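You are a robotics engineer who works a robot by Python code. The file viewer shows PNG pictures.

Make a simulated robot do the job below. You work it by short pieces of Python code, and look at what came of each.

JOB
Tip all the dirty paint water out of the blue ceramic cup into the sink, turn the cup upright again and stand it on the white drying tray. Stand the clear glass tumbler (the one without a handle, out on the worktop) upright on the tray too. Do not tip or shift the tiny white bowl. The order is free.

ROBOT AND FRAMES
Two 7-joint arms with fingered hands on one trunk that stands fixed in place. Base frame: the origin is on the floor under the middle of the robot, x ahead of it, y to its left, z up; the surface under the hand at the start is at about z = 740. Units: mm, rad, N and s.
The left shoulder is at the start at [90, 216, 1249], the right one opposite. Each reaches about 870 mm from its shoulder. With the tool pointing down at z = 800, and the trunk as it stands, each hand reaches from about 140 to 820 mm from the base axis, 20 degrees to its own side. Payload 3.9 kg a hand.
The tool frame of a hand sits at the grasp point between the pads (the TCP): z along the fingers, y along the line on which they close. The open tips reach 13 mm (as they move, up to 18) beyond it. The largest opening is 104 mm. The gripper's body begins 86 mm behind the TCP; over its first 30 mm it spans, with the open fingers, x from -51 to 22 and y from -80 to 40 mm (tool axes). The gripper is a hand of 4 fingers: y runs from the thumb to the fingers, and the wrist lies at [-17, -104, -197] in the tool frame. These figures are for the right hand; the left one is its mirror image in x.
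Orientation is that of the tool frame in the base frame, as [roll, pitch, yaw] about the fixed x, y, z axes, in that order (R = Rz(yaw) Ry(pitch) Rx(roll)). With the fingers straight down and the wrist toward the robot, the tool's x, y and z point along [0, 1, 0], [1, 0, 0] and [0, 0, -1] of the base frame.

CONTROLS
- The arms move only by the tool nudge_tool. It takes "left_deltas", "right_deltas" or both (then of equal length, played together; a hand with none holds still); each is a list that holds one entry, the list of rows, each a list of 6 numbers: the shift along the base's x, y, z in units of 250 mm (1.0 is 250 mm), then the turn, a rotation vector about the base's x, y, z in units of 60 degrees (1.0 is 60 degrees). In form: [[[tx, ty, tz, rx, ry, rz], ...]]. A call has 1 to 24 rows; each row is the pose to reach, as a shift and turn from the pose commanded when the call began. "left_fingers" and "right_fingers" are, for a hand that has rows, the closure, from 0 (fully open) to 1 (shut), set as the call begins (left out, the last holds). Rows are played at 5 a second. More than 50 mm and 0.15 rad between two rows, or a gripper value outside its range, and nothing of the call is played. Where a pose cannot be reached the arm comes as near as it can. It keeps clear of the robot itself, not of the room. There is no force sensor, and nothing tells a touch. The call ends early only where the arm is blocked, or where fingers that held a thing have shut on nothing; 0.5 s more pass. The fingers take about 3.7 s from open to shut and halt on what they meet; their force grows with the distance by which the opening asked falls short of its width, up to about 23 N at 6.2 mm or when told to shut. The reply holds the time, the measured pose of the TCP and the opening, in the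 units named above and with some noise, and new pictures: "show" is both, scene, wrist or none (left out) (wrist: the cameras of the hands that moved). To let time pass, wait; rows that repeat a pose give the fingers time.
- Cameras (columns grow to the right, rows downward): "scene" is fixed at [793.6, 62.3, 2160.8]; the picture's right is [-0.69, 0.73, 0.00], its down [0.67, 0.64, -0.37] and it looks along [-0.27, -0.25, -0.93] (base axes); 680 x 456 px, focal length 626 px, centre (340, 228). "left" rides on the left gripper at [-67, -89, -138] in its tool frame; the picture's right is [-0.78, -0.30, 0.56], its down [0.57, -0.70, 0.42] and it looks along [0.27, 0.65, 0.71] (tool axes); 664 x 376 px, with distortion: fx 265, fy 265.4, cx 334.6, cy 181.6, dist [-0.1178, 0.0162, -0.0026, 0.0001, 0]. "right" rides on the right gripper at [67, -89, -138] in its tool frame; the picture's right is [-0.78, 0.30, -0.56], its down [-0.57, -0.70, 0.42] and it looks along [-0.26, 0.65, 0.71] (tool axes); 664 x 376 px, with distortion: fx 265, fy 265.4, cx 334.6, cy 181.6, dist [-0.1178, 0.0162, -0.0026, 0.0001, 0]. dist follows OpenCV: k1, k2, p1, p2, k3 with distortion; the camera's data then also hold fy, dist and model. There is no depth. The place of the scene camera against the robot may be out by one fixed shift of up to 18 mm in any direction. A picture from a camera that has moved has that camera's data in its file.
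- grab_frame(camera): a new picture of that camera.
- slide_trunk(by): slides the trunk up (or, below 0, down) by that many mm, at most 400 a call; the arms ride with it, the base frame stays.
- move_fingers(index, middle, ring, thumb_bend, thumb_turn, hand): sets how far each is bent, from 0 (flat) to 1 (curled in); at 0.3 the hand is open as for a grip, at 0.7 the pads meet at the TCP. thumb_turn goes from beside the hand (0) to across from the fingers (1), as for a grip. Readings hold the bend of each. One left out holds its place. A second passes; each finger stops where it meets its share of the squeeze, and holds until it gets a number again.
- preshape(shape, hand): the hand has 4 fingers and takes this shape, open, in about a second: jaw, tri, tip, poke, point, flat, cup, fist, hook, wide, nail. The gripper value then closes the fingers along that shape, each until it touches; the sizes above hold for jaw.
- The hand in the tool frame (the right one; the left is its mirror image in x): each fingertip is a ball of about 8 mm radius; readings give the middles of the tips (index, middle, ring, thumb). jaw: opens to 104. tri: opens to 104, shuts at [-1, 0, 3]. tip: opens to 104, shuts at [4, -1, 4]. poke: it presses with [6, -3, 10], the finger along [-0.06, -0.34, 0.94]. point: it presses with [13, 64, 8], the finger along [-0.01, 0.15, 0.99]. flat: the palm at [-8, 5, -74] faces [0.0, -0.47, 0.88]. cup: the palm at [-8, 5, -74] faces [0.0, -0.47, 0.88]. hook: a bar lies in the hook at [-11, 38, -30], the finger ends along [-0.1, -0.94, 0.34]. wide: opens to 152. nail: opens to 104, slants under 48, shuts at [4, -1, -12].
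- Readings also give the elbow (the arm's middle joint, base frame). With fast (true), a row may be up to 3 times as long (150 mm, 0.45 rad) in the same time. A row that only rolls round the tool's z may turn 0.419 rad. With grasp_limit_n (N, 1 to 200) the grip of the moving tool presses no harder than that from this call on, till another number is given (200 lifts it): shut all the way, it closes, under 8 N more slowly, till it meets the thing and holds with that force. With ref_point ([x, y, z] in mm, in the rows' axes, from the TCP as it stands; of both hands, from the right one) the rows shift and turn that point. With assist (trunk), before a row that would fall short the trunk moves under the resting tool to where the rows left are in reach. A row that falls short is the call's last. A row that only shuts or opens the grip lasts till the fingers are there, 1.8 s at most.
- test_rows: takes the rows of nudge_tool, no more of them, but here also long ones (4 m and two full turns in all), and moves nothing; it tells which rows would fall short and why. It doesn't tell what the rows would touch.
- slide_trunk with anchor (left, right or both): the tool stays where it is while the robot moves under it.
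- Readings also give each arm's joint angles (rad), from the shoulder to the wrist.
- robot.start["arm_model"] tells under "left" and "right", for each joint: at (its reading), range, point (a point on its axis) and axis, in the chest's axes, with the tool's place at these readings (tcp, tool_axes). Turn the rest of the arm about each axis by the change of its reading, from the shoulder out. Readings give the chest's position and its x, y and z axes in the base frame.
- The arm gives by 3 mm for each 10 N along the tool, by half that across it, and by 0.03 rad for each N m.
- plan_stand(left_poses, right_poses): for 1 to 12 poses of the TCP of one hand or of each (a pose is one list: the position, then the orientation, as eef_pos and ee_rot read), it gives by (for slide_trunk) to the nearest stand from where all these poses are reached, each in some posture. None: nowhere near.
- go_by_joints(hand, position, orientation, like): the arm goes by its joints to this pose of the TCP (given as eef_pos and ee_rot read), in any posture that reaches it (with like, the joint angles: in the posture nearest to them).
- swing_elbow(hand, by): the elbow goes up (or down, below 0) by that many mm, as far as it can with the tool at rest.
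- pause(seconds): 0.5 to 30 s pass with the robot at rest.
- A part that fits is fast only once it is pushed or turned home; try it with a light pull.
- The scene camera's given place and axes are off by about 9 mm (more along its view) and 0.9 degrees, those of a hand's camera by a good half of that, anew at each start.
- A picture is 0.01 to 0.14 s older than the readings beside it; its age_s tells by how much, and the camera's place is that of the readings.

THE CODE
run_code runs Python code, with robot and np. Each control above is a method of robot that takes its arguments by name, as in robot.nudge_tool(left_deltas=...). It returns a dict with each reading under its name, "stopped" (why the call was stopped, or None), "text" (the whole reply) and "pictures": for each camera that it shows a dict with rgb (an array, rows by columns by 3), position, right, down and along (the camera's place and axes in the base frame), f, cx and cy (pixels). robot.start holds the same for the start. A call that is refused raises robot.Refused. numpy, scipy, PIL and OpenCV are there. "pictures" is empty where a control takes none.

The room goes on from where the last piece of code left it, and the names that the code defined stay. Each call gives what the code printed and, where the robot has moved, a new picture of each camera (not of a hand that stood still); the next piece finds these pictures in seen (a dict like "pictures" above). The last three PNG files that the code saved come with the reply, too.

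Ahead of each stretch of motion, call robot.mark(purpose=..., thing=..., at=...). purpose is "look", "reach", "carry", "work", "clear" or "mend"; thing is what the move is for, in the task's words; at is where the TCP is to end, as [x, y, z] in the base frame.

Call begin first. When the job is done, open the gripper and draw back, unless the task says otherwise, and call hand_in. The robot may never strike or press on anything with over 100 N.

Request:
begin()

```text
The code runs in /workdir/runs/start0.
clock: 0.0
left_eef_pos: [585.1, -37.4, 1186.5]
left_ee_rot: [-3.142, 0.0, 1.571]
left_gripper_width: 103.7
left_shape: jaw
left_bend: [0.3, 0.3, 0.3, 0.3, 0.98]
left_fingertips: [[-12.6, 59.0, 1.9], [11.2, 60.7, 3.6], [34.7, 60.1, -0.3], [0.8, -60.4, 1.2]]
left_joint angles: [1.67, 0.726, -1.068, 1.477, -1.96, 1.552, -2.075]
left_elbow: [364.9, 296.8, 1317.1]
right_eef_pos: [402.5, -453.0, 1161.8]
right_ee_rot: [-3.141, 0.001, 1.572]
right_gripper_width: 103.7
right_shape: jaw
right_bend: [0.3, 0.3, 0.3, 0.3, 0.98]
right_fingertips: [[12.1, 58.9, 2.6], [-10.8, 60.0, 4.0], [-35.2, 59.4, -0.1], [0.2, -60.6, 1.0]]
right_joint angles: [-0.37, 1.176, 0.916, 2.309, 1.412, -1.595, 0.337]
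right_elbow: [18.7, -495.9, 1144.1]
trunk travel left (down, up): [-680.0, 260.0]
chest position: [0.1, -0.3, 1228.1]
chest axes: [[1.0, 0.0002, -0.0002], [-0.0002, 1.0, 0.0001], [0.0002, -0.0001, 1.0]]
at 0 s; pictures: scene, right, left
```

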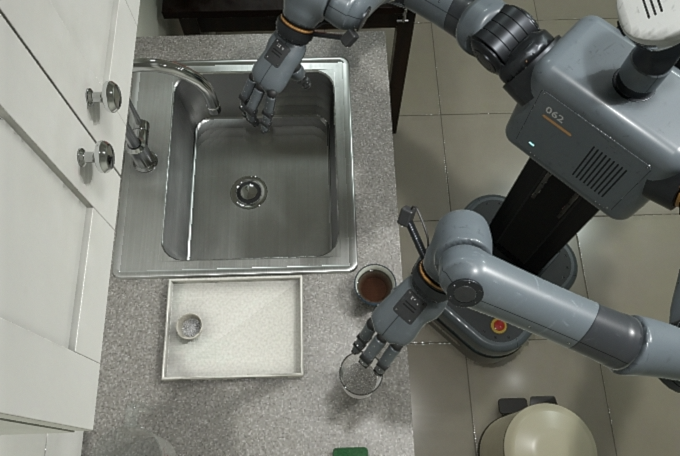

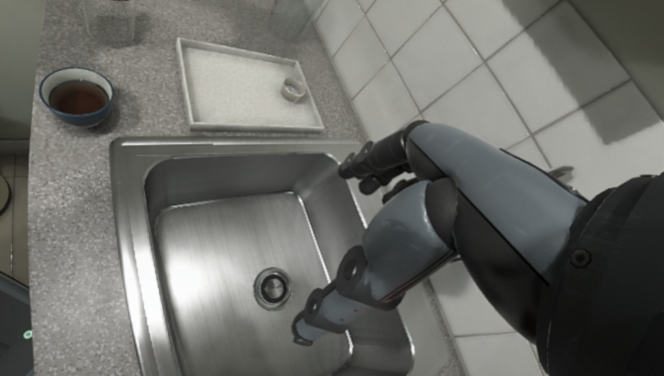

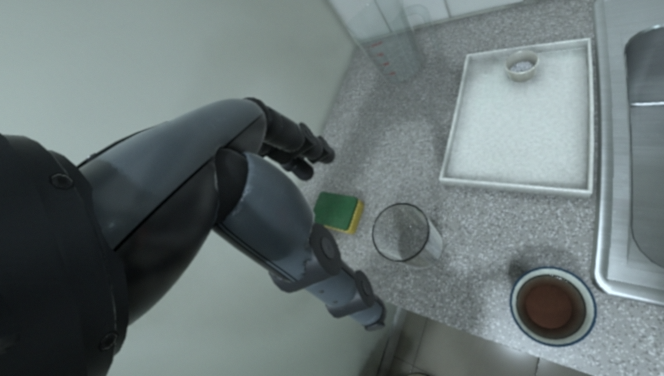

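```python
import cv2, json
from PIL import Image
S=robot.start
print(S.keys())
for k,p in S['pictures'].items():
    print(k,{a:(b if a!='rgb' else b.shape) for a,b in p.items()})
print(json.dumps(S['arm_model'],default=str))
def crop(p,box,s,name):
    im=Image.fromarray(p['rgb'] if isinstance(p,dict) else p).crop(box)
    im=im.resize((im.width*s,im.height*s),Image.BICUBIC); im.save(name)
P0=S['pictures']
crop(P0['scene'],(100,220,440,456),4,'a.png')
crop(P0['left'],(300,0,664,376),3,'b.png')
crop(P0['right'],(0,0,400,250),3,'c.png')
```

```text
dict_keys(['stopped', 'text', 'clock', 'left_eef_pos', 'left_ee_rot', 'left_gripper_width', 'left_shape', 'left_bend', 'left_fingertips', 'left_joint angles', 'left_elbow', 'right_eef_pos', 'right_ee_rot', 'right_gripper_width', 'right_shape', 'right_bend', 'right_fingertips', 'right_joint angles', 'right_elbow', 'trunk travel left (down, up)', 'chest position', 'chest axes', 'pictures', 'arm_model'])
scene {'position': array([ 793.6,   62.3, 2160.8]), 'right': array([-0.687 ,  0.7266,  0.    ]), 'down': array([ 0.6749,  0.6381, -0.3707]), 'along': array([-0.2694, -0.2547, -0.9287]), 'f': 626.4, 'cx': 340.0, 'cy': 228.0, 'age_s': 0.126, 'rgb': (456, 680, 3)}
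right {'position': array([ 312.9, -387.6, 1299.4]), 'right': array([ 0.298 , -0.7759,  0.5561]), 'down': array([-0.7001, -0.5737, -0.4252]), 'along': array([ 0.6488, -0.2626, -0.7141]), 'f': 265.0, 'cx': 334.6, 'cy': 181.6, 'fy': 265.4, 'dist': array([-1.178e-01,  1.620e-02, -2.600e-03,  1.000e-04,  0.000e+00]), 'model': 'radial', 'age_s': 0.031, 'rgb': (376, 664, 3)}
left {'position': array([ 496. , -102.7, 1323.1]), 'right': array([-0.2965, -0.7767, -0.5557]), 'down': array([-0.7015,  0.5719, -0.4251]), 'along': array([ 0.6481,  0.2638, -0.7145]), 'f': 265.0, 'cx': 334.6, 'cy': 181.6, 'fy': 265.4, 'dist': array([-1.178e-01,  1.620e-02, -2.600e-03,  1.000e-04,  0.000e+00]), 'model': 'radial', 'age_s': 0.024, 'rgb': (376, 664, 3)}
{"left": {"at": [1.66941, 0.72588, -1.06779, 1.47585, -1.96018, 1.55142, -2.07432], "range": [[-1.15192, 2.96706], [-0.40143, 2.56563], [-2.56563, 2.56563], [0.03491, 2.51327], [-2.86234, 2.86234], [-2.00713, 2.00713], [-3.00197, 3.00197]], "point": [[69.8, 153.7, 0.1], [90.2, 216.6, 21.6], [168.9, 248.5, 39.6], [361.6, 295.8, 89.4], [430.9, 213.8, 124.8], [479.9, -18.8, 156.1], [513.0, -18.8, 112.2]], "axis": [[0.0, -0.9554, -0.2954], [-0.0987, -0.2939, 0.9507], [-0.9062, -0.3682, -0.2079], [0.2846, -0.1676, -0.9439], [-0.3972, 0.8755, -0.2752], [0.6992, 0.4829, 0.5273], [-0.6021, -0.0001, 0.7984]], "slides": [false, false, false, false, false, false, false], "tcp": [584.4, -35.6, -40.4], "tool_axes": [[-0.0004, 1.0, -0.0002], [1.0, 0.0004, 0.0003], [0.0003, -0.0002, -1.0]]}, "right": {"at": [-0.36984, 1.1767, 0.91647, 2.30942, 1.41127, -1.59593, 0.33702], "range": [[-1.15192, 2.96706], [-0.40143, 2.56563], [-2.56563, 2.56563], [0.03491, 2.51327], [-2.86234, 2.86234], [-2.00713, 2.00713], [-3.00197, 3.00197]], "point": [[69.8, -153.4, 0.1], [62.4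, -222.5, 1.4], [42.3, -301.5, -28.3], [19.0, -497.2, -83.2], [110.2, -488.8, -16.9], [297.6, -470.2, 131.6], [330.7, -470.2, 87.7]], "axis": [[0.0, -0.9553, 0.2957], [-0.9325, 0.1069, 0.3451], [-0.2312, -0.9106, -0.3426], [-0.5709, -0.1582, 0.8056], [0.7381, 0.3308, 0.588], [0.2642, -0.9437, 0.1992], [0.602, 0.0, -0.7985]], "slides": [false, false, false, false, false, false, false], "tcp": [402.0, -453.4, -64.9], "tool_axes": [[-0.0002, 1.0, -0.0002], [1.0, 0.0002, 0.0002], [0.0002, -0.0002, -1.0]]}}
at 0 s; pictures: a.png, b.png, c.png
```

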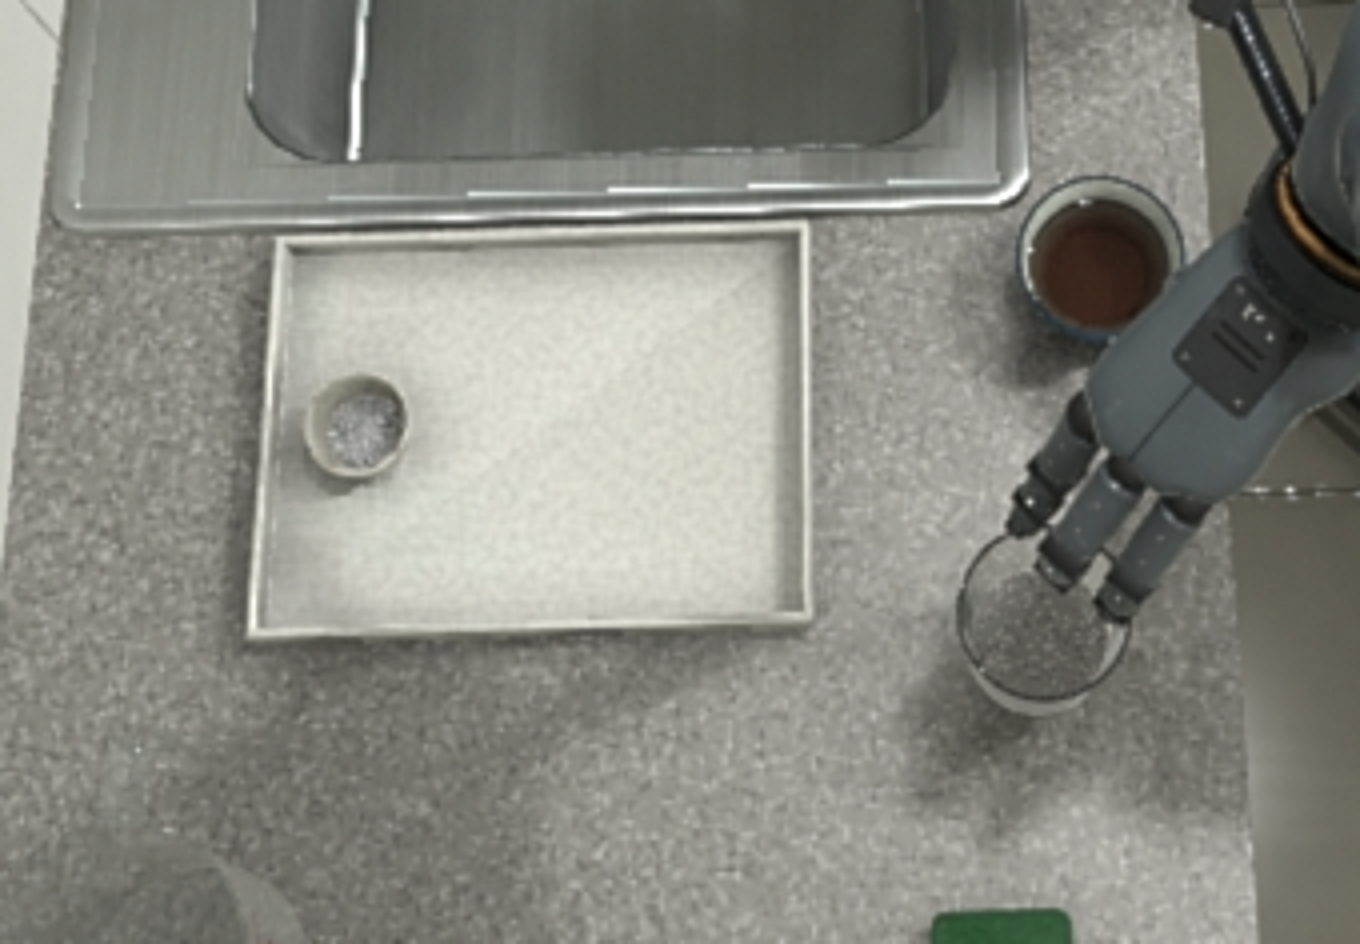

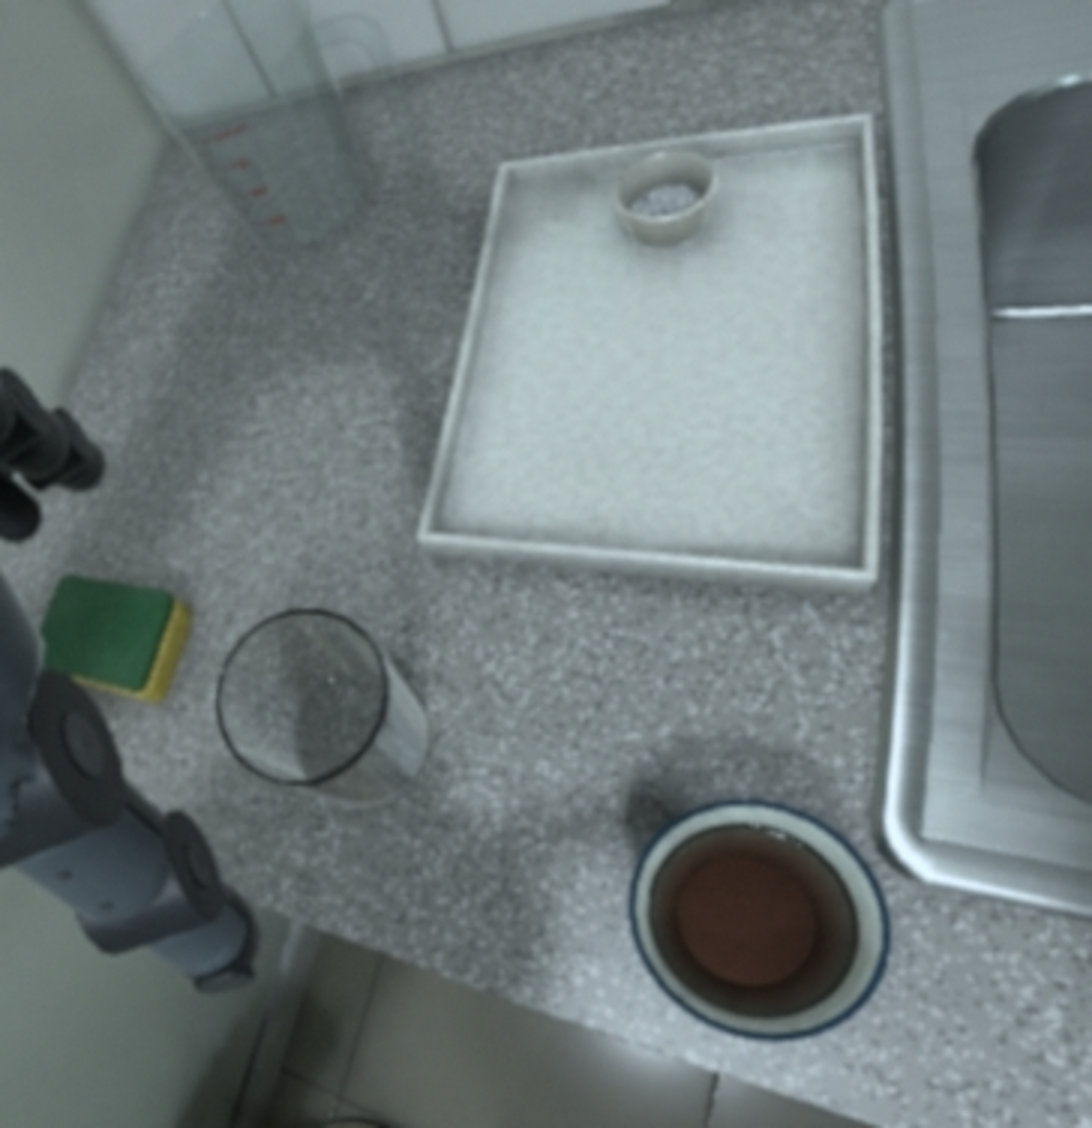

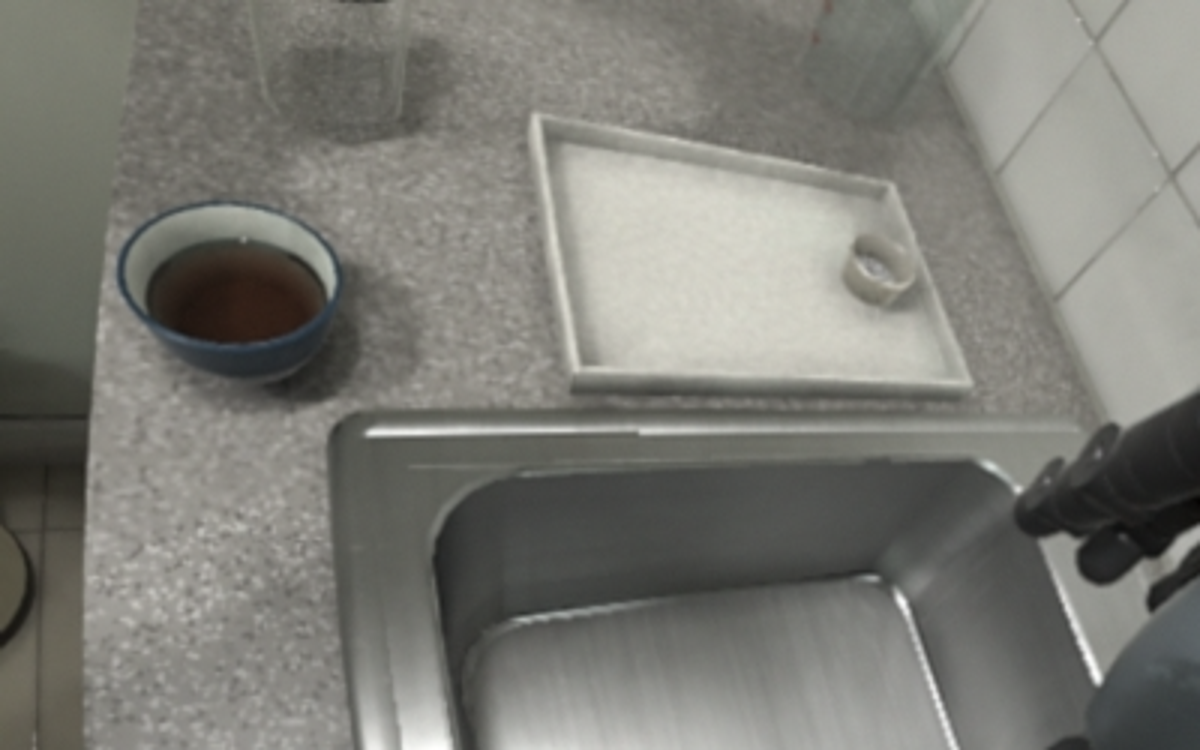

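```python
np.set_printoptions(precision=1,suppress=True,linewidth=160)
from scipy.spatial.transform import Rotation as Rot
from scipy.optimize import least_squares
def KD(p):
    return np.array([[p['f'],0,p['cx']],[0,p.get('fy',p['f']),p['cy']],[0,0,1.]]), np.array(p.get('dist',np.zeros(5)),float)
def RC(p): return np.array([p['right'],p['down'],p['along']],float)
def ray(p,uv):
    K,D=KD(p)
    n=cv2.undistortPointsIter(np.array(uv,float).reshape(-1,1,2),K,D,None,None,(cv2.TERM_CRITERIA_COUNT|cv2.TERM_CRITERIA_EPS,100,1e-9)).reshape(-1,2)
    d=np.c_[n,np.ones(len(n))]@RC(p); d/=np.linalg.norm(d,axis=1)[:,None]
    return d if np.ndim(uv)>1 else d[0]
def proj(p,X):
    K,D=KD(p)
    Xc=(np.array(X,float).reshape(-1,3)-p['position'])@RC(p).T
    uv=cv2.projectPoints(Xc,np.zeros(3),np.zeros(3),K,D)[0].reshape(-1,2)
    return uv if np.ndim(X)>1 else uv[0]
def onz(p,uv,z):
    d=ray(p,uv); o=np.array(p['position'])
    return o+d*((z-o[2])/d[...,2])[...,None]
def tri(obs):
    A=np.zeros((3,3));b=np.zeros(3)
    for p,uv in obs:
        d=ray(p,uv);M=np.eye(3)-np.outer(d,d);A+=M;b+=M@p['position']
    X=np.linalg.solve(A,b)
    return X,[proj(p,X)-uv for p,uv in obs]
def ca(u,v): return np.array([100+(u+.5)/4-.5,220+(v+.5)/4-.5])
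def cb(u,v): return np.array([300+(u+.5)/3-.5,(v+.5)/3-.5])
def cc(u,v): return np.array([(u+.5)/3-.5,(v+.5)/3-.5])
tray={'near_sink':(ca(806,225),cb(873,575),cc(574,373)),'far_sink':(ca(279,241),cb(868,120),cc(970,385)),'far_out':(ca(251,635),cb(501,167),cc(891,184)),'near_out':(ca(810,616),cb(424,540),cc(535,116)),
'bowl':(ca(357,426),cb(667,187),cc(884,263))}
for k,(a,b,c) in tray.items():
    print(k,tri([(P0['scene'],a),(P0['left'],b),(P0['right'],c)]),tri([(P0['left'],b),(P0['right'],c)]))
# averaged frames
def avg(cam,n=6):
    ims=[]
    for i in range(n):
        r=robot.grab_frame(camera=cam); p=r['pictures'][cam]; ims.append(p['rgb'].astype(float))
    p=dict(p); p['rgb']=np.clip(np.mean(ims,0),0,255).astype(np.uint8); return p
A0={c:avg(c,4) for c in ['scene','left','right']}
crop(A0['left'],(350,180,620,370),5,'a.png')
crop(A0['right'],(20,0,170,150),7,'b.png')
crop(A0['scene'],(320,250,420,410),7,'c.png')
```

```text
near_sink (array([ 572.7, -264.4,  928. ]), [array([-2.8,  0.5]), array([3.2, 6.9]), array([ 1.2, -2.7])]) (array([ 577.8, -266.5,  921.8]), [array([0.6, 4.8]), array([ 3.7, -1.4])])
far_sink (array([ 761.9, -451.6,  929.7]), [array([-1.1,  0.4]), array([2.4, 3.8]), array([ 1.4, -2.1])]) (array([ 768.4, -455.1,  924.1]), [array([0.3, 3.6]), array([ 2.2, -1.3])])
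far_out (array([ 901.5, -312.3,  929.5]), [array([-1.7, -0.1]), array([1.9, 4.2]), array([ 1.4, -2.6])]) (array([ 910.6, -314.8,  923.7]), [array([0.7, 3.8]), array([ 2.5, -1.6])])
near_out (array([ 712. , -124.9,  925.9]), [array([-3.3,  0.2]), array([1.7, 4.7]), array([-0. , -2.7])]) (array([ 720.3, -125.2,  918.2]), [array([0.3, 3. ]), array([ 2.5, -0.9])])
bowl (array([ 798.4, -349.9,  939.5]), [array([-2.1, -0.5]), array([1.8, 4.7]), array([ 1. , -2.7])]) (array([ 805.7, -353.4,  934.1]), [array([0.5, 3.8]), array([ 2.5, -1.5])])
at 0 s; pictures: a.png, b.png, c.png
```

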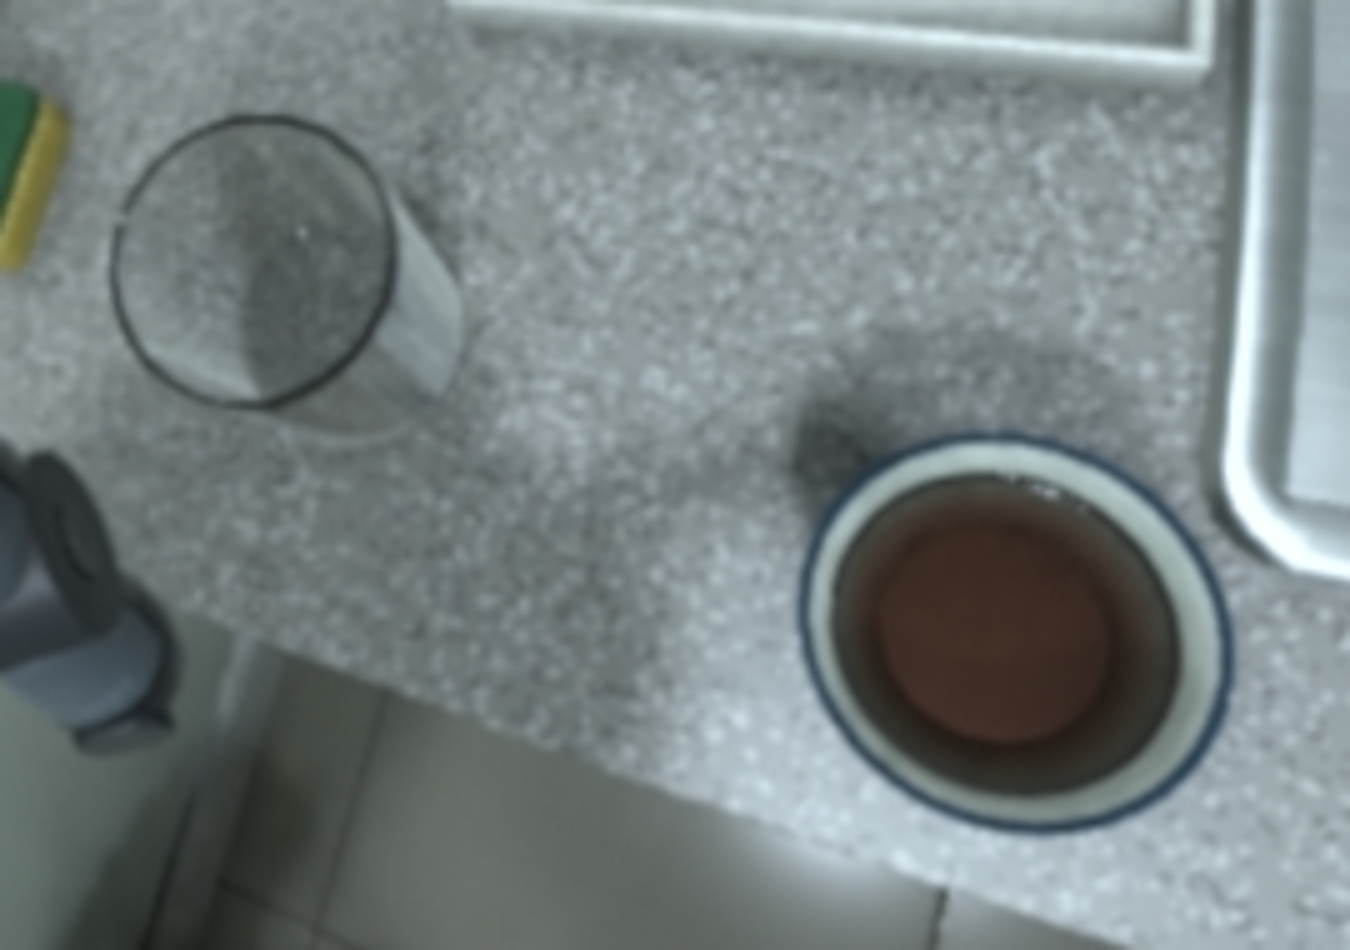

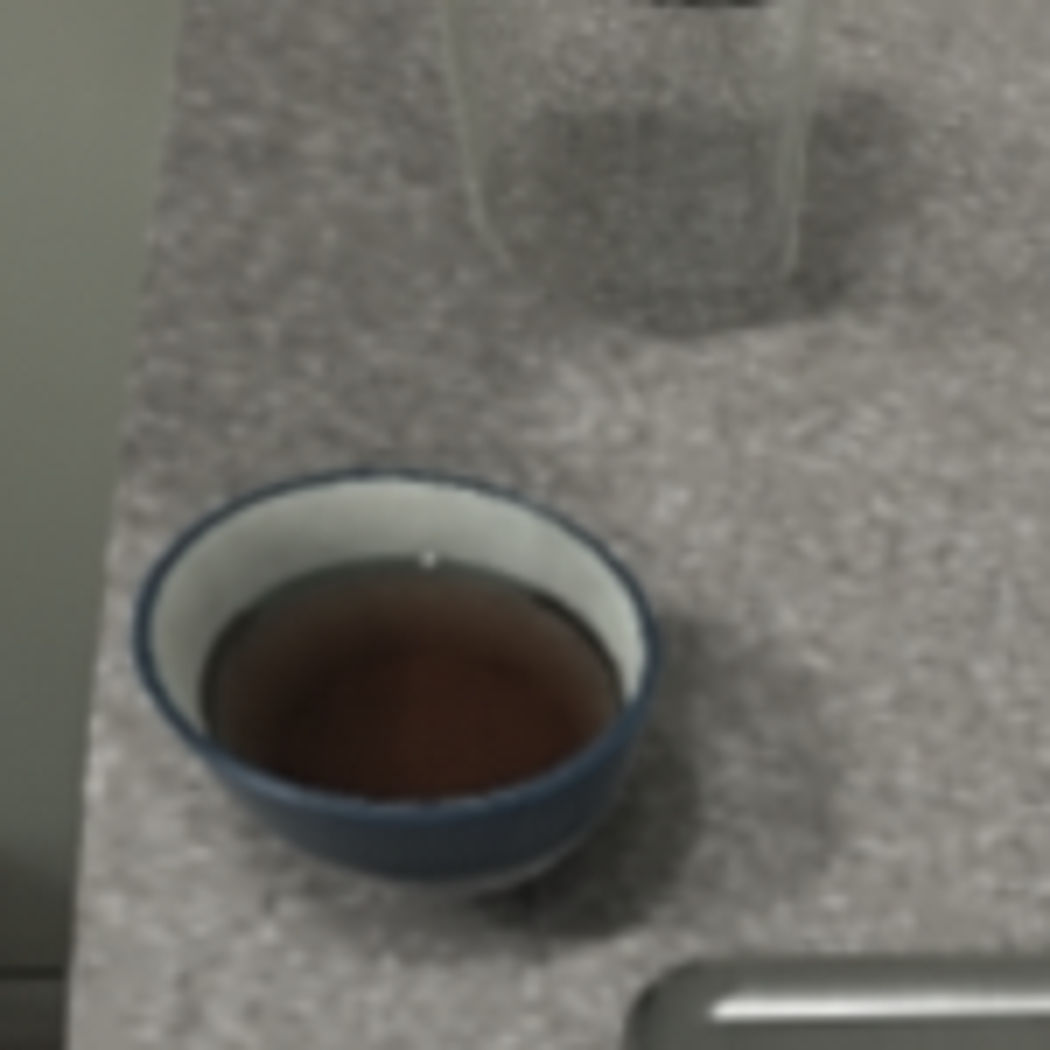

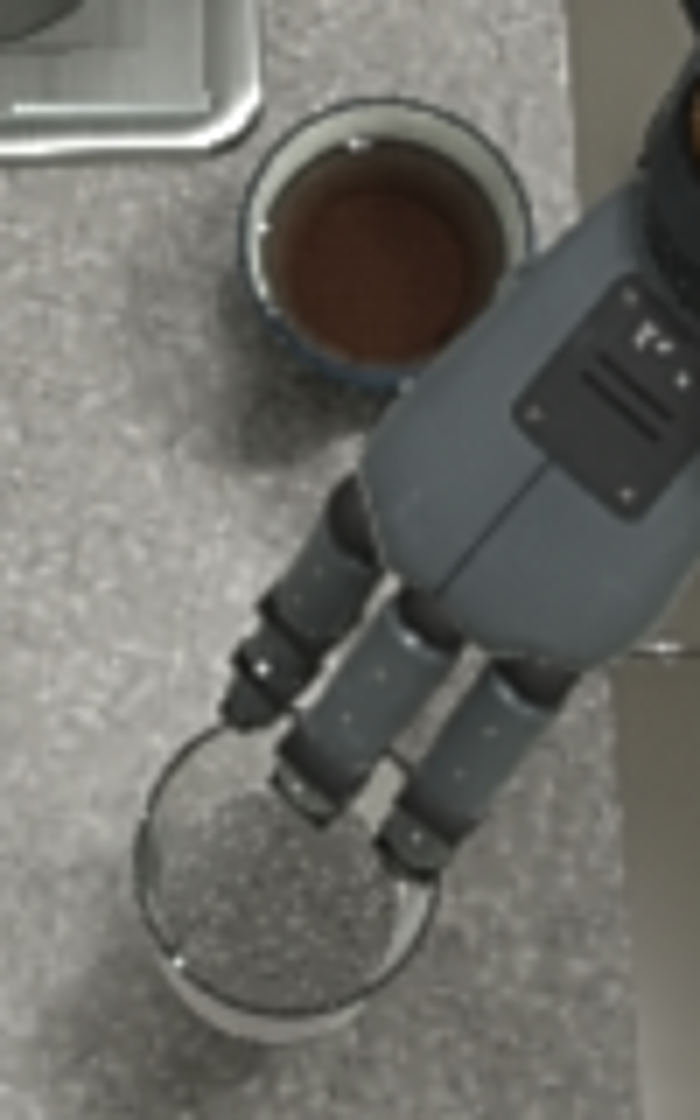

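```python
def unc(box,s,pts): return np.array(box[:2])+(np.array(pts,float)+.5)/s-.5
cupL=unc((350,180),5,[(803,600),(825,520),(880,465),(990,436),(1100,463),(1185,540),(1229,650),(1205,740),(1140,802),(1040,828),(930,803),(845,725),(812,660)])
cupR=unc((20,0),7,[(142,625),(170,560),(250,500),(380,472),(500,493),(590,550),(653,650),(630,725),(540,790),(420,812),(300,798),(200,743)])
cupS=unc((320,250),7,[(243,235),(262,168),(310,120),(385,99),(460,118),(512,170),(531,235),(270,318),(330,364),(385,373)])
glL=unc((350,180),5,[(114,265),(132,195),(185,140),(260,118),(335,140),(380,190),(393,250),(372,325),(315,383),(240,405),(170,383),(128,330)])
glS=unc((320,250),7,[(139,865),(155,795),(205,738),(165,945),(215,993),(290,1013),(365,990),(418,938),(436,885),(400,765)])
obs={'cup':[('left',P0['left'],cupL),('right',P0['right'],cupR),('scene',P0['scene'],cupS)],'gl':[('left',P0['left'],glL),('scene',P0['scene'],glS),('right',P0['right'],unc((20,0),7,[(710,0)]))]}
pts={k:[('scene',P0['scene'],a),('left',P0['left'],b),('right',P0['right'],c)] for k,(a,b,c) in tray.items()}
pts['drain']=[('scene',P0['scene'],np.array([248.5,192])),('right',P0['right'],np.array([272.5,288.5]))]
def adj(p,c):
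    q=dict(p);R=RC(p);q['position']=np.array(p['position'])+c[:3]@R
    R2=Rot.from_rotvec(np.radians(c[3:6])).as_matrix().T@R
    q['right'],q['down'],q['along']=R2;return q
cams=['scene','left','right']
known=[]
def bundle(obs,pts,init,verbose=True):
    ck=list(obs);pk=list(pts)
    x0=np.r_[np.zeros(18),np.concatenate([init[k] for k in ck]),np.concatenate([tri([(p,u) for _,p,u in pts[k]])[0] for k in pk])]
    def unpack(x):
        C={c:x[6*i:6*i+6] for i,c in enumerate(cams)}
        ci={k:x[18+4*i:22+4*i] for i,k in enumerate(ck)};o=18+4*len(ck)
        pp={k:x[o+3*i:o+3*i+3] for i,k in enumerate(pk)}
        return C,ci,pp
    def f(x):
        C,ci,pp=unpack(x);r=[]
        r+=list(C['scene']/np.array([8,8,11,.55,.55,.55]))
        for c in cams[1:]: r+=list(C[c]/np.array([3,3,4,.33,.33,.33]))
        for k in ck:
            cx,cy,cz,rad=ci[k]
            for c,p,uv in obs[k]:
                q=adj(p,C[c]);X=onz(q,uv,cz);d=X[:,:2]-[cx,cy];Y=X.copy();Y[:,:2]=[cx,cy]+d/np.linalg.norm(d,axis=1)[:,None]*rad
                T=Y.copy();T[:,0]-=d[:,1]*.01;T[:,1]+=d[:,0]*.01
                a=proj(q,Y);t=proj(q,T)-a;t/=np.linalg.norm(t,axis=1)[:,None];e=uv-a
                r+=list((e[:,0]*t[:,1]-e[:,1]*t[:,0])/.6)
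        for k in pk:
            for c,p,uv in pts[k]: r+=list((proj(adj(p,C[c]),pp[k])-uv)/.5)
        for c,p,uv,X,s in known: r+=list((proj(adj(p,C[c]),X)-uv)/s)
        tz=np.array([pp[k][2] for k in ['near_sink','far_sink','far_out','near_out']]);r+=list((tz-tz.mean())/.3)
        return np.array(r)
    s=least_squares(f,x0,x_scale='jac');sd=np.sqrt(np.diag(np.linalg.inv(s.jac.T@s.jac)))
    if verbose:
        print('cost',s.cost,len(s.fun))
        for a,b in zip(unpack(s.x),unpack(sd)):
            for k in a: print(k,np.round(a[k],2).tolist(),b[k])
    return unpack(s.x)
C,ci,pp=bundle(obs,pts,{'cup':[490,-140,970,42],'gl':[650,-30,1000,40]})
def pose(r,h): return np.array(r[h+'_eef_pos']),Rot.from_euler('xyz',r[h+'_ee_rot']).as_matrix()
def draw(p,Xs,box,s,name):
    im=np.array(Image.fromarray(p['rgb']).crop(box).resize(((box[2]-box[0])*s,(box[3]-box[1])*s),Image.BICUBIC))
    for X in Xs:
        for u in proj(p,np.atleast_2d(X)):
            v=(u-box[:2]+.5)*s-.5
            if np.abs(v).max()<1e4: cv2.circle(im,(int(round(v[0])),int(round(v[1]))),2,(255,0,0),-1)
    Image.fromarray(im).save(name)
tips={}
for h in ['left','right']:
    t,R=pose(S,h);tips[h]=t+np.array(S[h+'_fingertips'])@R.T
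draw(adj(A0['scene'],C['scene']),list(tips.values()),(200,0,500,420),3,'a.png')
draw(adj(A0['left'],C['left']),[tips['left']],(200,80,440,360),4,'b.png')
draw(adj(A0['right'],C['right']),[tips['right']],(250,100,490,370),4,'c.png')
```

```text
cost 18.181541896217666 114
scene [-3.35, -0.19, 3.29, -0.4, -0.24, 0.31] [5.4 6.  8.9 0.3 0.3 0.2]
left [0.63, 3.98, 3.06, -0.32, 0.05, 0.19] [2.5 2.3 3.  0.2 0.2 0.2]
right [3.83, -1.58, -1.71, 0.02, 0.0, 0.13] [2.5 2.7 2.8 0.2 0.2 0.2]
cup [494.21, -137.42, 948.39, 41.21] [2.8 2.6 4.6 0.4]
gl [648.31, -35.82, 993.05, 39.24] [3.5 3.1 4.4 0.4]
near_sink [578.48, -264.28, 920.19] [3.2 2.6 5.1]
far_sink [770.18, -455.19, 920.16] [4.7 3.6 5.1]
far_out [911.84, -314.34, 920.25] [5.8 3.2 5.1]
near_out [718.59, -123.65, 920.12] [4.2 2.9 5.1]
bowl [807.06, -352.05, 931.02] [4.9 3.1 5.1]
drain [477.28, -567.3, 720.01] [3.6 5.1 9.3]
at 0 s; pictures: a.png, b.png, c.png
```

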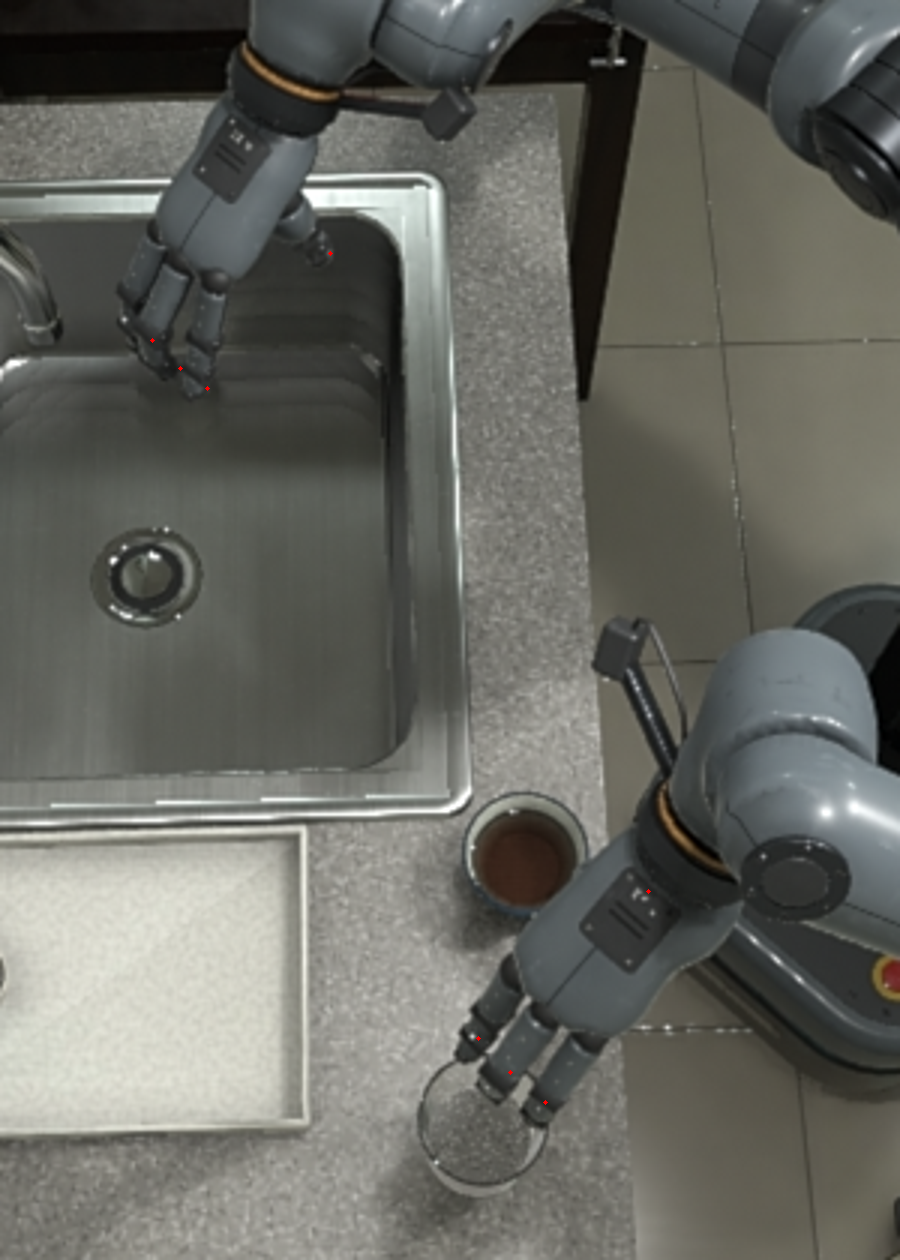

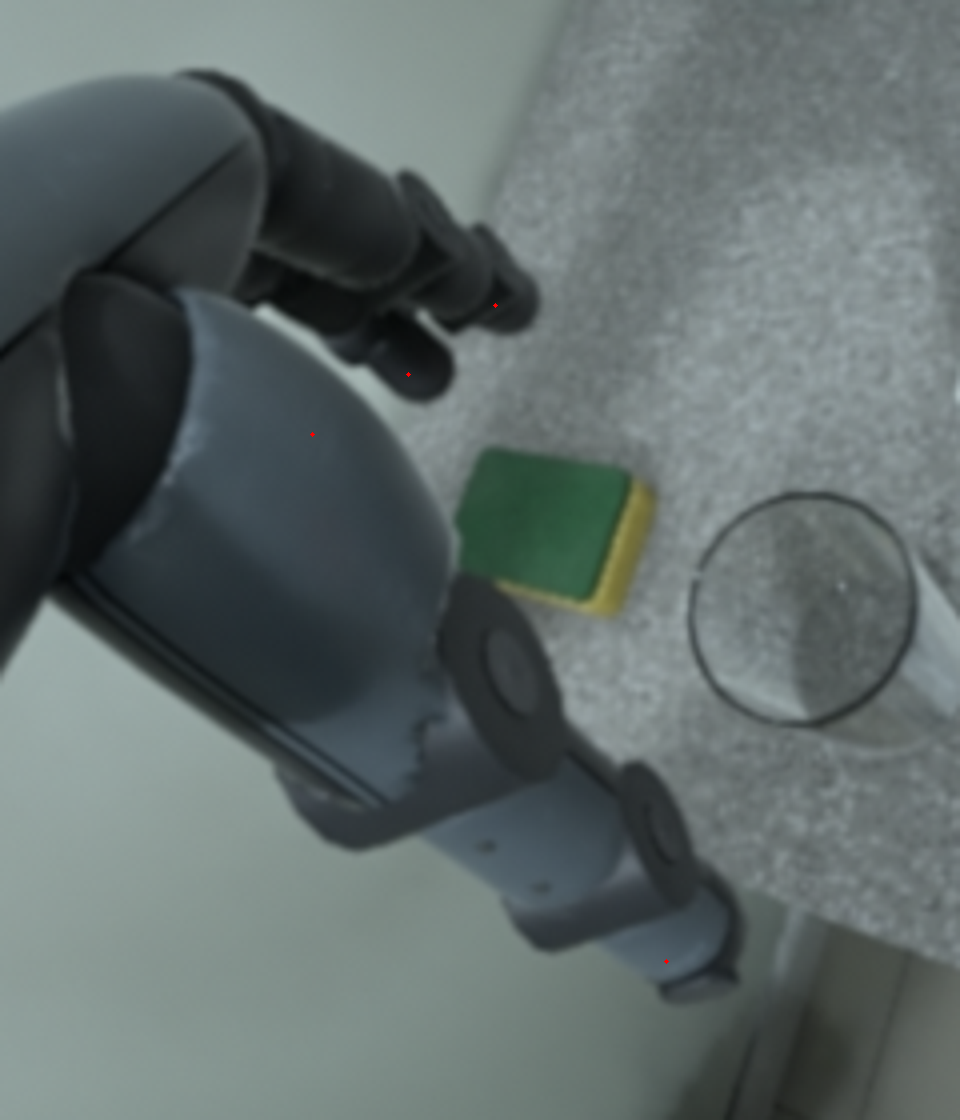

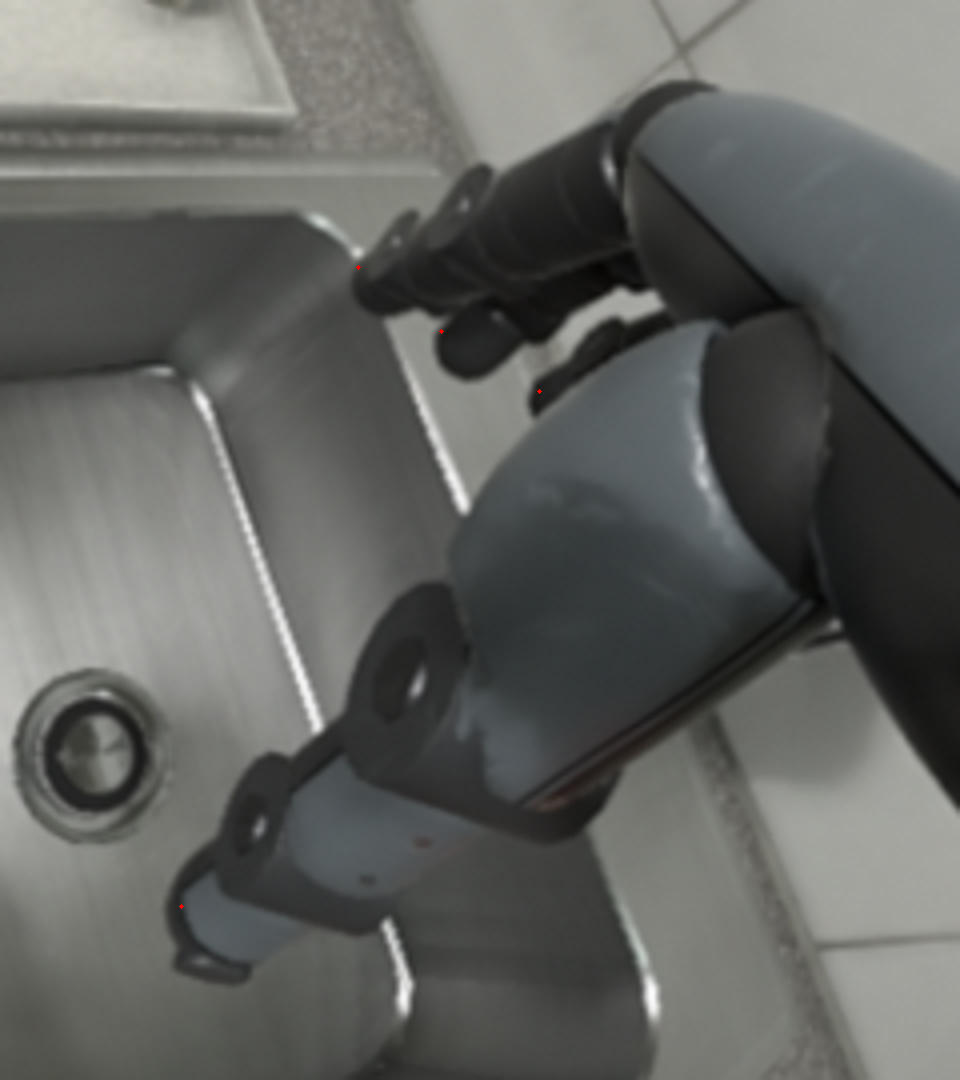

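```python
import inspect
def tipavg(h,n=8):
    return np.mean([np.array(robot.grab_frame(camera=h).get(h+'_fingertips',S[h+'_fingertips'])) for i in range(n)],0)
r=robot.grab_frame(camera='left');print(r.keys(), r['text'][:500])
nom={'right':np.array([[12,59,3],[-11,60,4],[-35,60,0],[0,-60,1.]])};nom['left']=nom['right']*[-1,1,1]
for h in ['left','right']:
    t,R=pose(S,h);tips[h]=t+nom[h]@R.T
    print(h,(P0[h]['position']-t)@R,(A0[h]['position']-t)@R)
known=[]
for i,u in [(0,(385,284)),(1,(470,346))]: known.append(('right',P0['right'],unc((250,100),4,u),tips['right'][i],1.3))
for i,u in [(0,(508,302)),(1,(421,368))]: known.append(('left',P0['left'],unc((200,80),4,u),tips['left'][i],1.3))
known.append(('right',P0['right'],unc((250,100),4,(225,905)),tips['right'][3],3))
known.append(('left',P0['left'],unc((200,80),4,(683,925)),tips['left'][3],3))
known.append(('scene',P0['scene'],unc((200,0),3,(320,254)),tips['right'][3],1.3))
known.append(('scene',P0['scene'],unc((200,0),3,(198,385)),tips['right'][0],1.3))
def bundle(obs,pts,init,verbose=True):
    ck=list(obs);pk=list(pts)
    x0=np.r_[np.zeros(18),np.concatenate([init[k] for k in ck]),np.concatenate([tri([(p,u) for _,p,u in pts[k]])[0] for k in pk])]
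    def unpack(x):
        C={c:x[6*i:6*i+6] for i,c in enumerate(cams)}
        ci={k:x[18+4*i:22+4*i] for i,k in enumerate(ck)};o=18+4*len(ck)
        pp={k:x[o+3*i:o+3*i+3] for i,k in enumerate(pk)}
        return C,ci,pp
    def f(x):
        C,ci,pp=unpack(x);r=[]
        r+=list(C['scene']/np.array([9,9,13,.7,.7,.7]))
        for c in cams[1:]: r+=list(C[c]/np.array([4.5,4.5,6,.45,.45,.45]))
        for k in ck:
            cx,cy,cz,rad=ci[k]
            for c,p,uv in obs[k]:
                q=adj(p,C[c]);X=onz(q,uv,cz);d=X[:,:2]-[cx,cy];Y=X.copy();Y[:,:2]=[cx,cy]+d/np.linalg.norm(d,axis=1)[:,None]*rad
                T=Y.copy();T[:,0]-=d[:,1]*.01;T[:,1]+=d[:,0]*.01
                a=proj(q,Y);t=proj(q,T)-a;t/=np.linalg.norm(t,axis=1)[:,None];e=uv-a
                r+=list((e[:,0]*t[:,1]-e[:,1]*t[:,0])/.7)
        for k in pk:
            for c,p,uv in pts[k]: r+=list((proj(adj(p,C[c]),pp[k])-uv)/.6)
        for c,p,uv,X,s in known: r+=list((proj(adj(p,C[c]),X)-uv)/s)
        tz=np.array([pp[k][2] for k in ['near_sink','far_sink','far_out','near_out']]);r+=list((tz-tz.mean())/.3)
        return np.array(r)
    s=least_squares(f,x0,x_scale='jac');sd=np.sqrt(np.diag(np.linalg.inv(s.jac.T@s.jac)))
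    if verbose:
        print('cost',s.cost,len(s.fun))
        for a,b in zip(unpack(s.x),unpack(sd)):
            for k in a: print(k,np.round(a[k],2).tolist(),b[k])
    return unpack(s.x)
C,ci,pp=bundle(obs,pts,ci)
for c,p,uv,X,s in known: print(c,proj(adj(p,C[c]),X)-uv)
crop(A0['right'],(160,20,340,150),7,'a.png')
crop(A0['scene'],(60,20,420,300),3,'b.png')
```

```text
dict_keys(['stopped', 'text', 'taken', 'pictures']) taken
left [ -65.3  -89.1 -136.6] [ -65.3  -89.1 -136.6]
right [  65.4  -89.6 -137.6] [  65.4  -89.6 -137.6]
cost 15.561417005938134 130
scene [-3.95, -0.1, 10.23, -0.38, 0.03, 0.32] [5.6 6.7 5.6 0.3 0.3 0.2]
left [-1.11, 5.95, 0.5, -0.37, -0.06, 0.38] [1.2 1.1 1.9 0.3 0.3 0.2]
right [-1.61, -4.26, -4.44, 0.06, 0.03, 0.29] [1.2 1.2 1.6 0.3 0.2 0.2]
cup [491.49, -133.86, 953.67, 40.79] [1.5 1.1 2.9 0.3]
gl [644.45, -33.5, 997.85, 38.91] [2.2 1.4 2.9 0.4]
near_sink [574.71, -259.31, 925.56] [1.8 1.  3.3]
far_sink [763.98, -448.12, 925.51] [2.8 2.1 3.3]
far_out [904.54, -309.18, 925.59] [3.7 1.8 3.3]
near_out [713.76, -120.32, 925.51] [2.6 1.3 3.3]
bowl [800.82, -346.4, 936.11] [3.  1.7 3.5]
drain [473.84, -557.39, 729.43] [2.3 3.6 7.9]
right [-0.3 -0.3]
right [-1.  -0.2]
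left [-0.3 -0.6]
left [ 0.3 -0.3]
right [0.5 1.6]
left [0.1 1.2]
scene [ 0.1 -0.9]
scene [-0.1  0.6]
at 0 s; pictures: a.png, b.png
```

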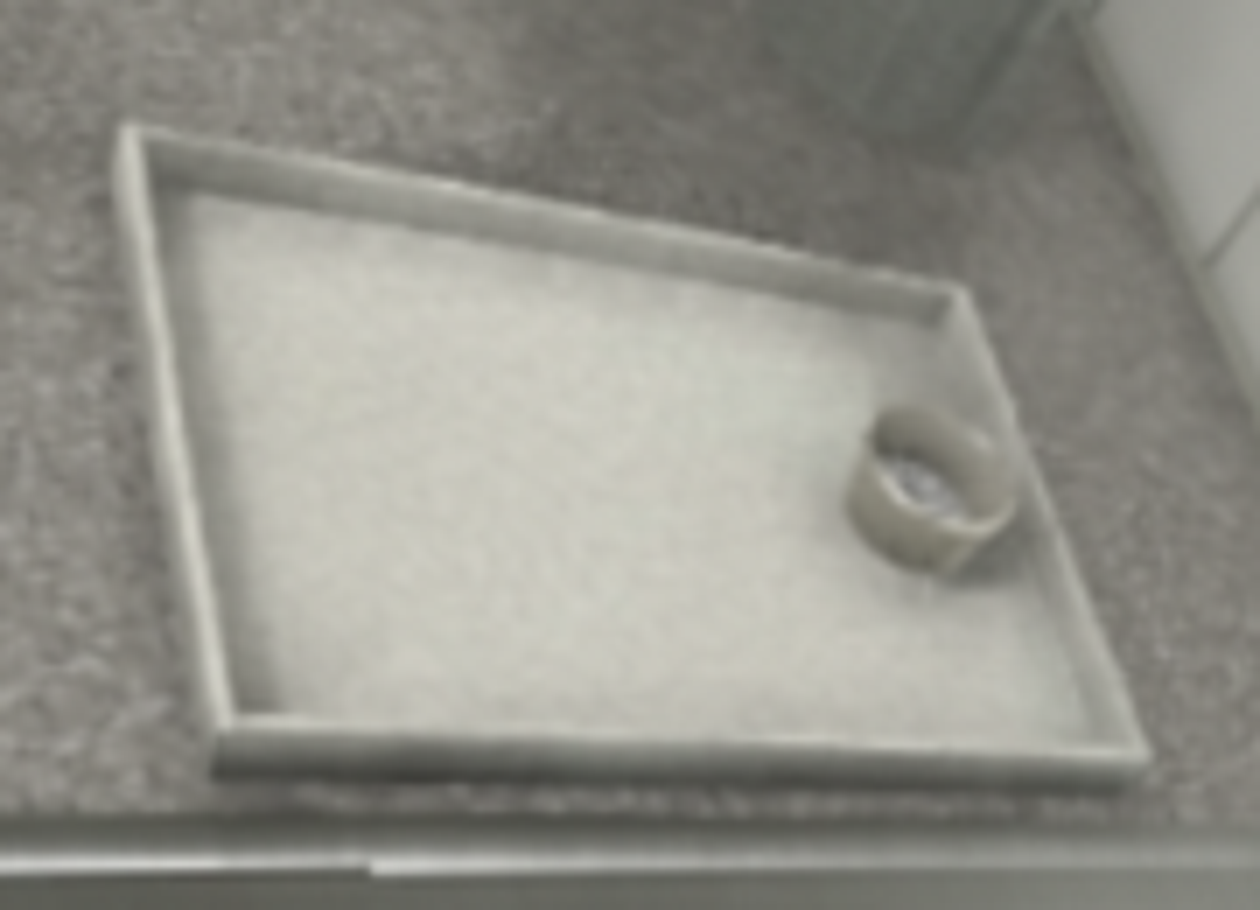

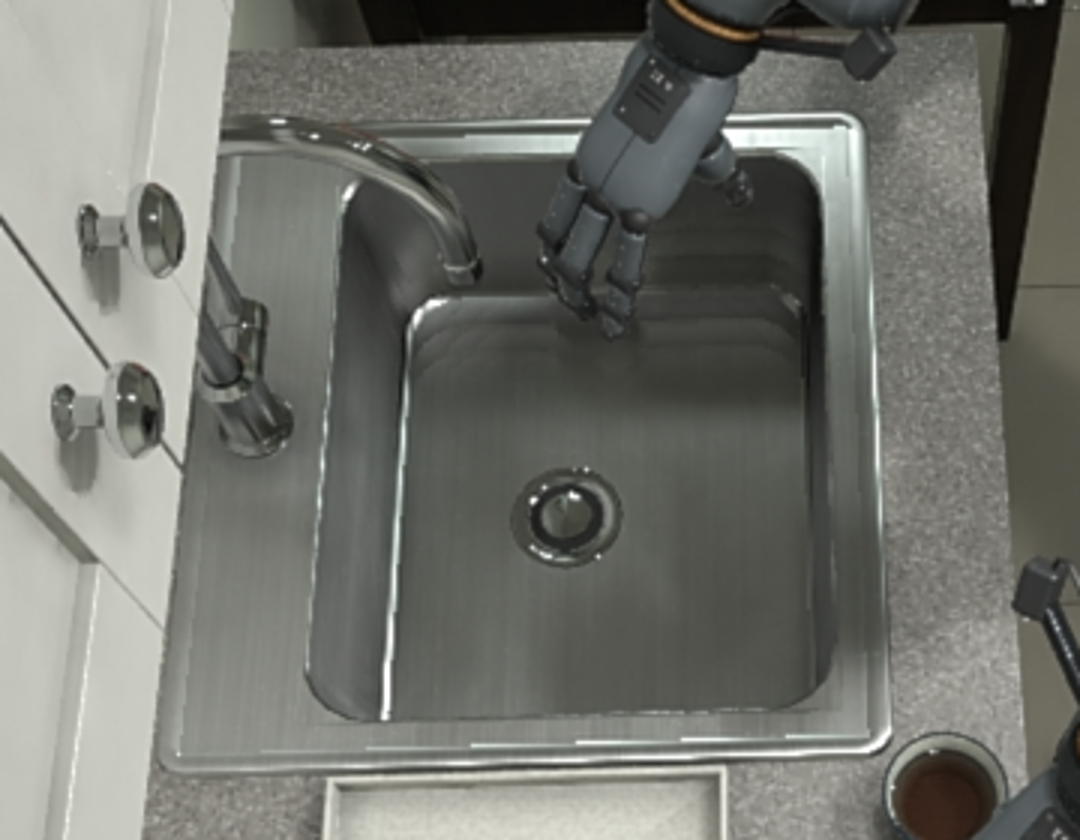

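```python
Q={c:adj(dict(P0[c],rgb=A0[c]['rgb']),C[c]) for c in cams}
def zof(p,uv,xy):
    s=least_squares(lambda z:proj(p,[xy[0],xy[1],z[0]])-uv,[900.]);return s.x,s.fun
print('outer bottom near_sink',zof(Q['right'],unc((160,20),7,(216,776)),pp['near_sink'][:2]+[-3,0]))
print('outer bottom far_sink',zof(Q['right'],unc((160,20),7,(1118,788)),pp['far_sink'][:2]+[0,-3]))
print('inner far_out',zof(Q['right'],unc((160,20),7,(934,328)),pp['far_out'][:2]+[-3,0]))
print('inner near_out',zof(Q['right'],unc((160,20),7,(140,184)),pp['near_out'][:2]+[0,-3]))
sb=lambda u:unc((60,20),3,u)
for n,u in dict(basin_near_tray=(833,708),basin_far_tray=(305,720),basin_far2=(348,162),basin_near2=(818,152),tap=(258,428),edge1=(975,35),edge2=(1025,740)).items(): print(n,onz(Q['scene'],sb(u),910))
print('edge',onz(Q['scene'],np.array([414.,450]),905),'sponge',onz(Q['scene'],np.array([350.,450]),930))
for z in [895,905,915]:
    e1=onz(Q['right'],np.array([cc(137,0),cc(97,310),cc(86,740)]),z);e2=onz(Q['left'],np.array([cb(330,930),cb(700,1068)]),z);e3=onz(Q['scene'],np.array([sb((975,35)),sb((1022,700)),[414,450]]),z)
    print(z,[np.round((e[:,0]-e[:,1])/2**.5,1) for e in (e1,e2,e3)])
print('jug',onz(Q['left'],cb(315,205),905))
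th=np.linspace(0,2*np.pi,48,endpoint=False)
def circ(x,y,z,r): return np.c_[x+r*np.cos(th),y+r*np.sin(th),z+0*th]
cx,cy,cz,cr=ci['cup'];gx,gy,gz,gr=ci['gl']
Xs=[circ(cx,cy,cz,cr+1),circ(cx,cy,930,36),circ(cx,cy,905,20),circ(gx,gy,905,33),circ(gx,gy,gz,gr)]
draw(Q['right'],Xs,(20,0,170,150),7,'a.png');draw(Q['left'],Xs,(350,180,620,370),4,'b.png');draw(Q['scene'],Xs,(320,250,420,410),6,'c.png')
```

```text
outer bottom near_sink (array([910.8]), array([-1.1, -0.3]))
outer bottom far_sink (array([909.9]), array([1. , 0.9]))
inner far_out (array([908.9]), array([0.3, 0.2]))
inner near_out (array([910.5]), array([-1.8, -0.3]))
basin_near_tray [ 489.1 -238.3  910. ]
basin_far_tray [ 746.4 -500.8  910. ]
basin_far2 [ 418.9 -826.5  910. ]
basin_near2 [ 160.2 -563.   910. ]
tap [ 620.1 -699.   910. ]
edge1 [  -8.4 -547.6  910. ]
edge2 [ 415.3 -125.1  910. ]
edge [670.4 128.9 905. ] sponge [753.2  41.6 930. ]
895 [array([380.4, 378.7, 379. ]), array([382. , 380.4]), array([379.6, 380.6, 381.7])]
905 [array([383.2, 381.5, 381.8]), array([382.8, 381.3]), array([380.7, 381.7, 382.8])]
915 [array([385.9, 384.3, 384.6]), array([383.7, 382.1]), array([381.8, 382.8, 384. ])]
jug [1021.2 -216.4  905. ]
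at 0 s; pictures: a.png, b.png, c.png
```

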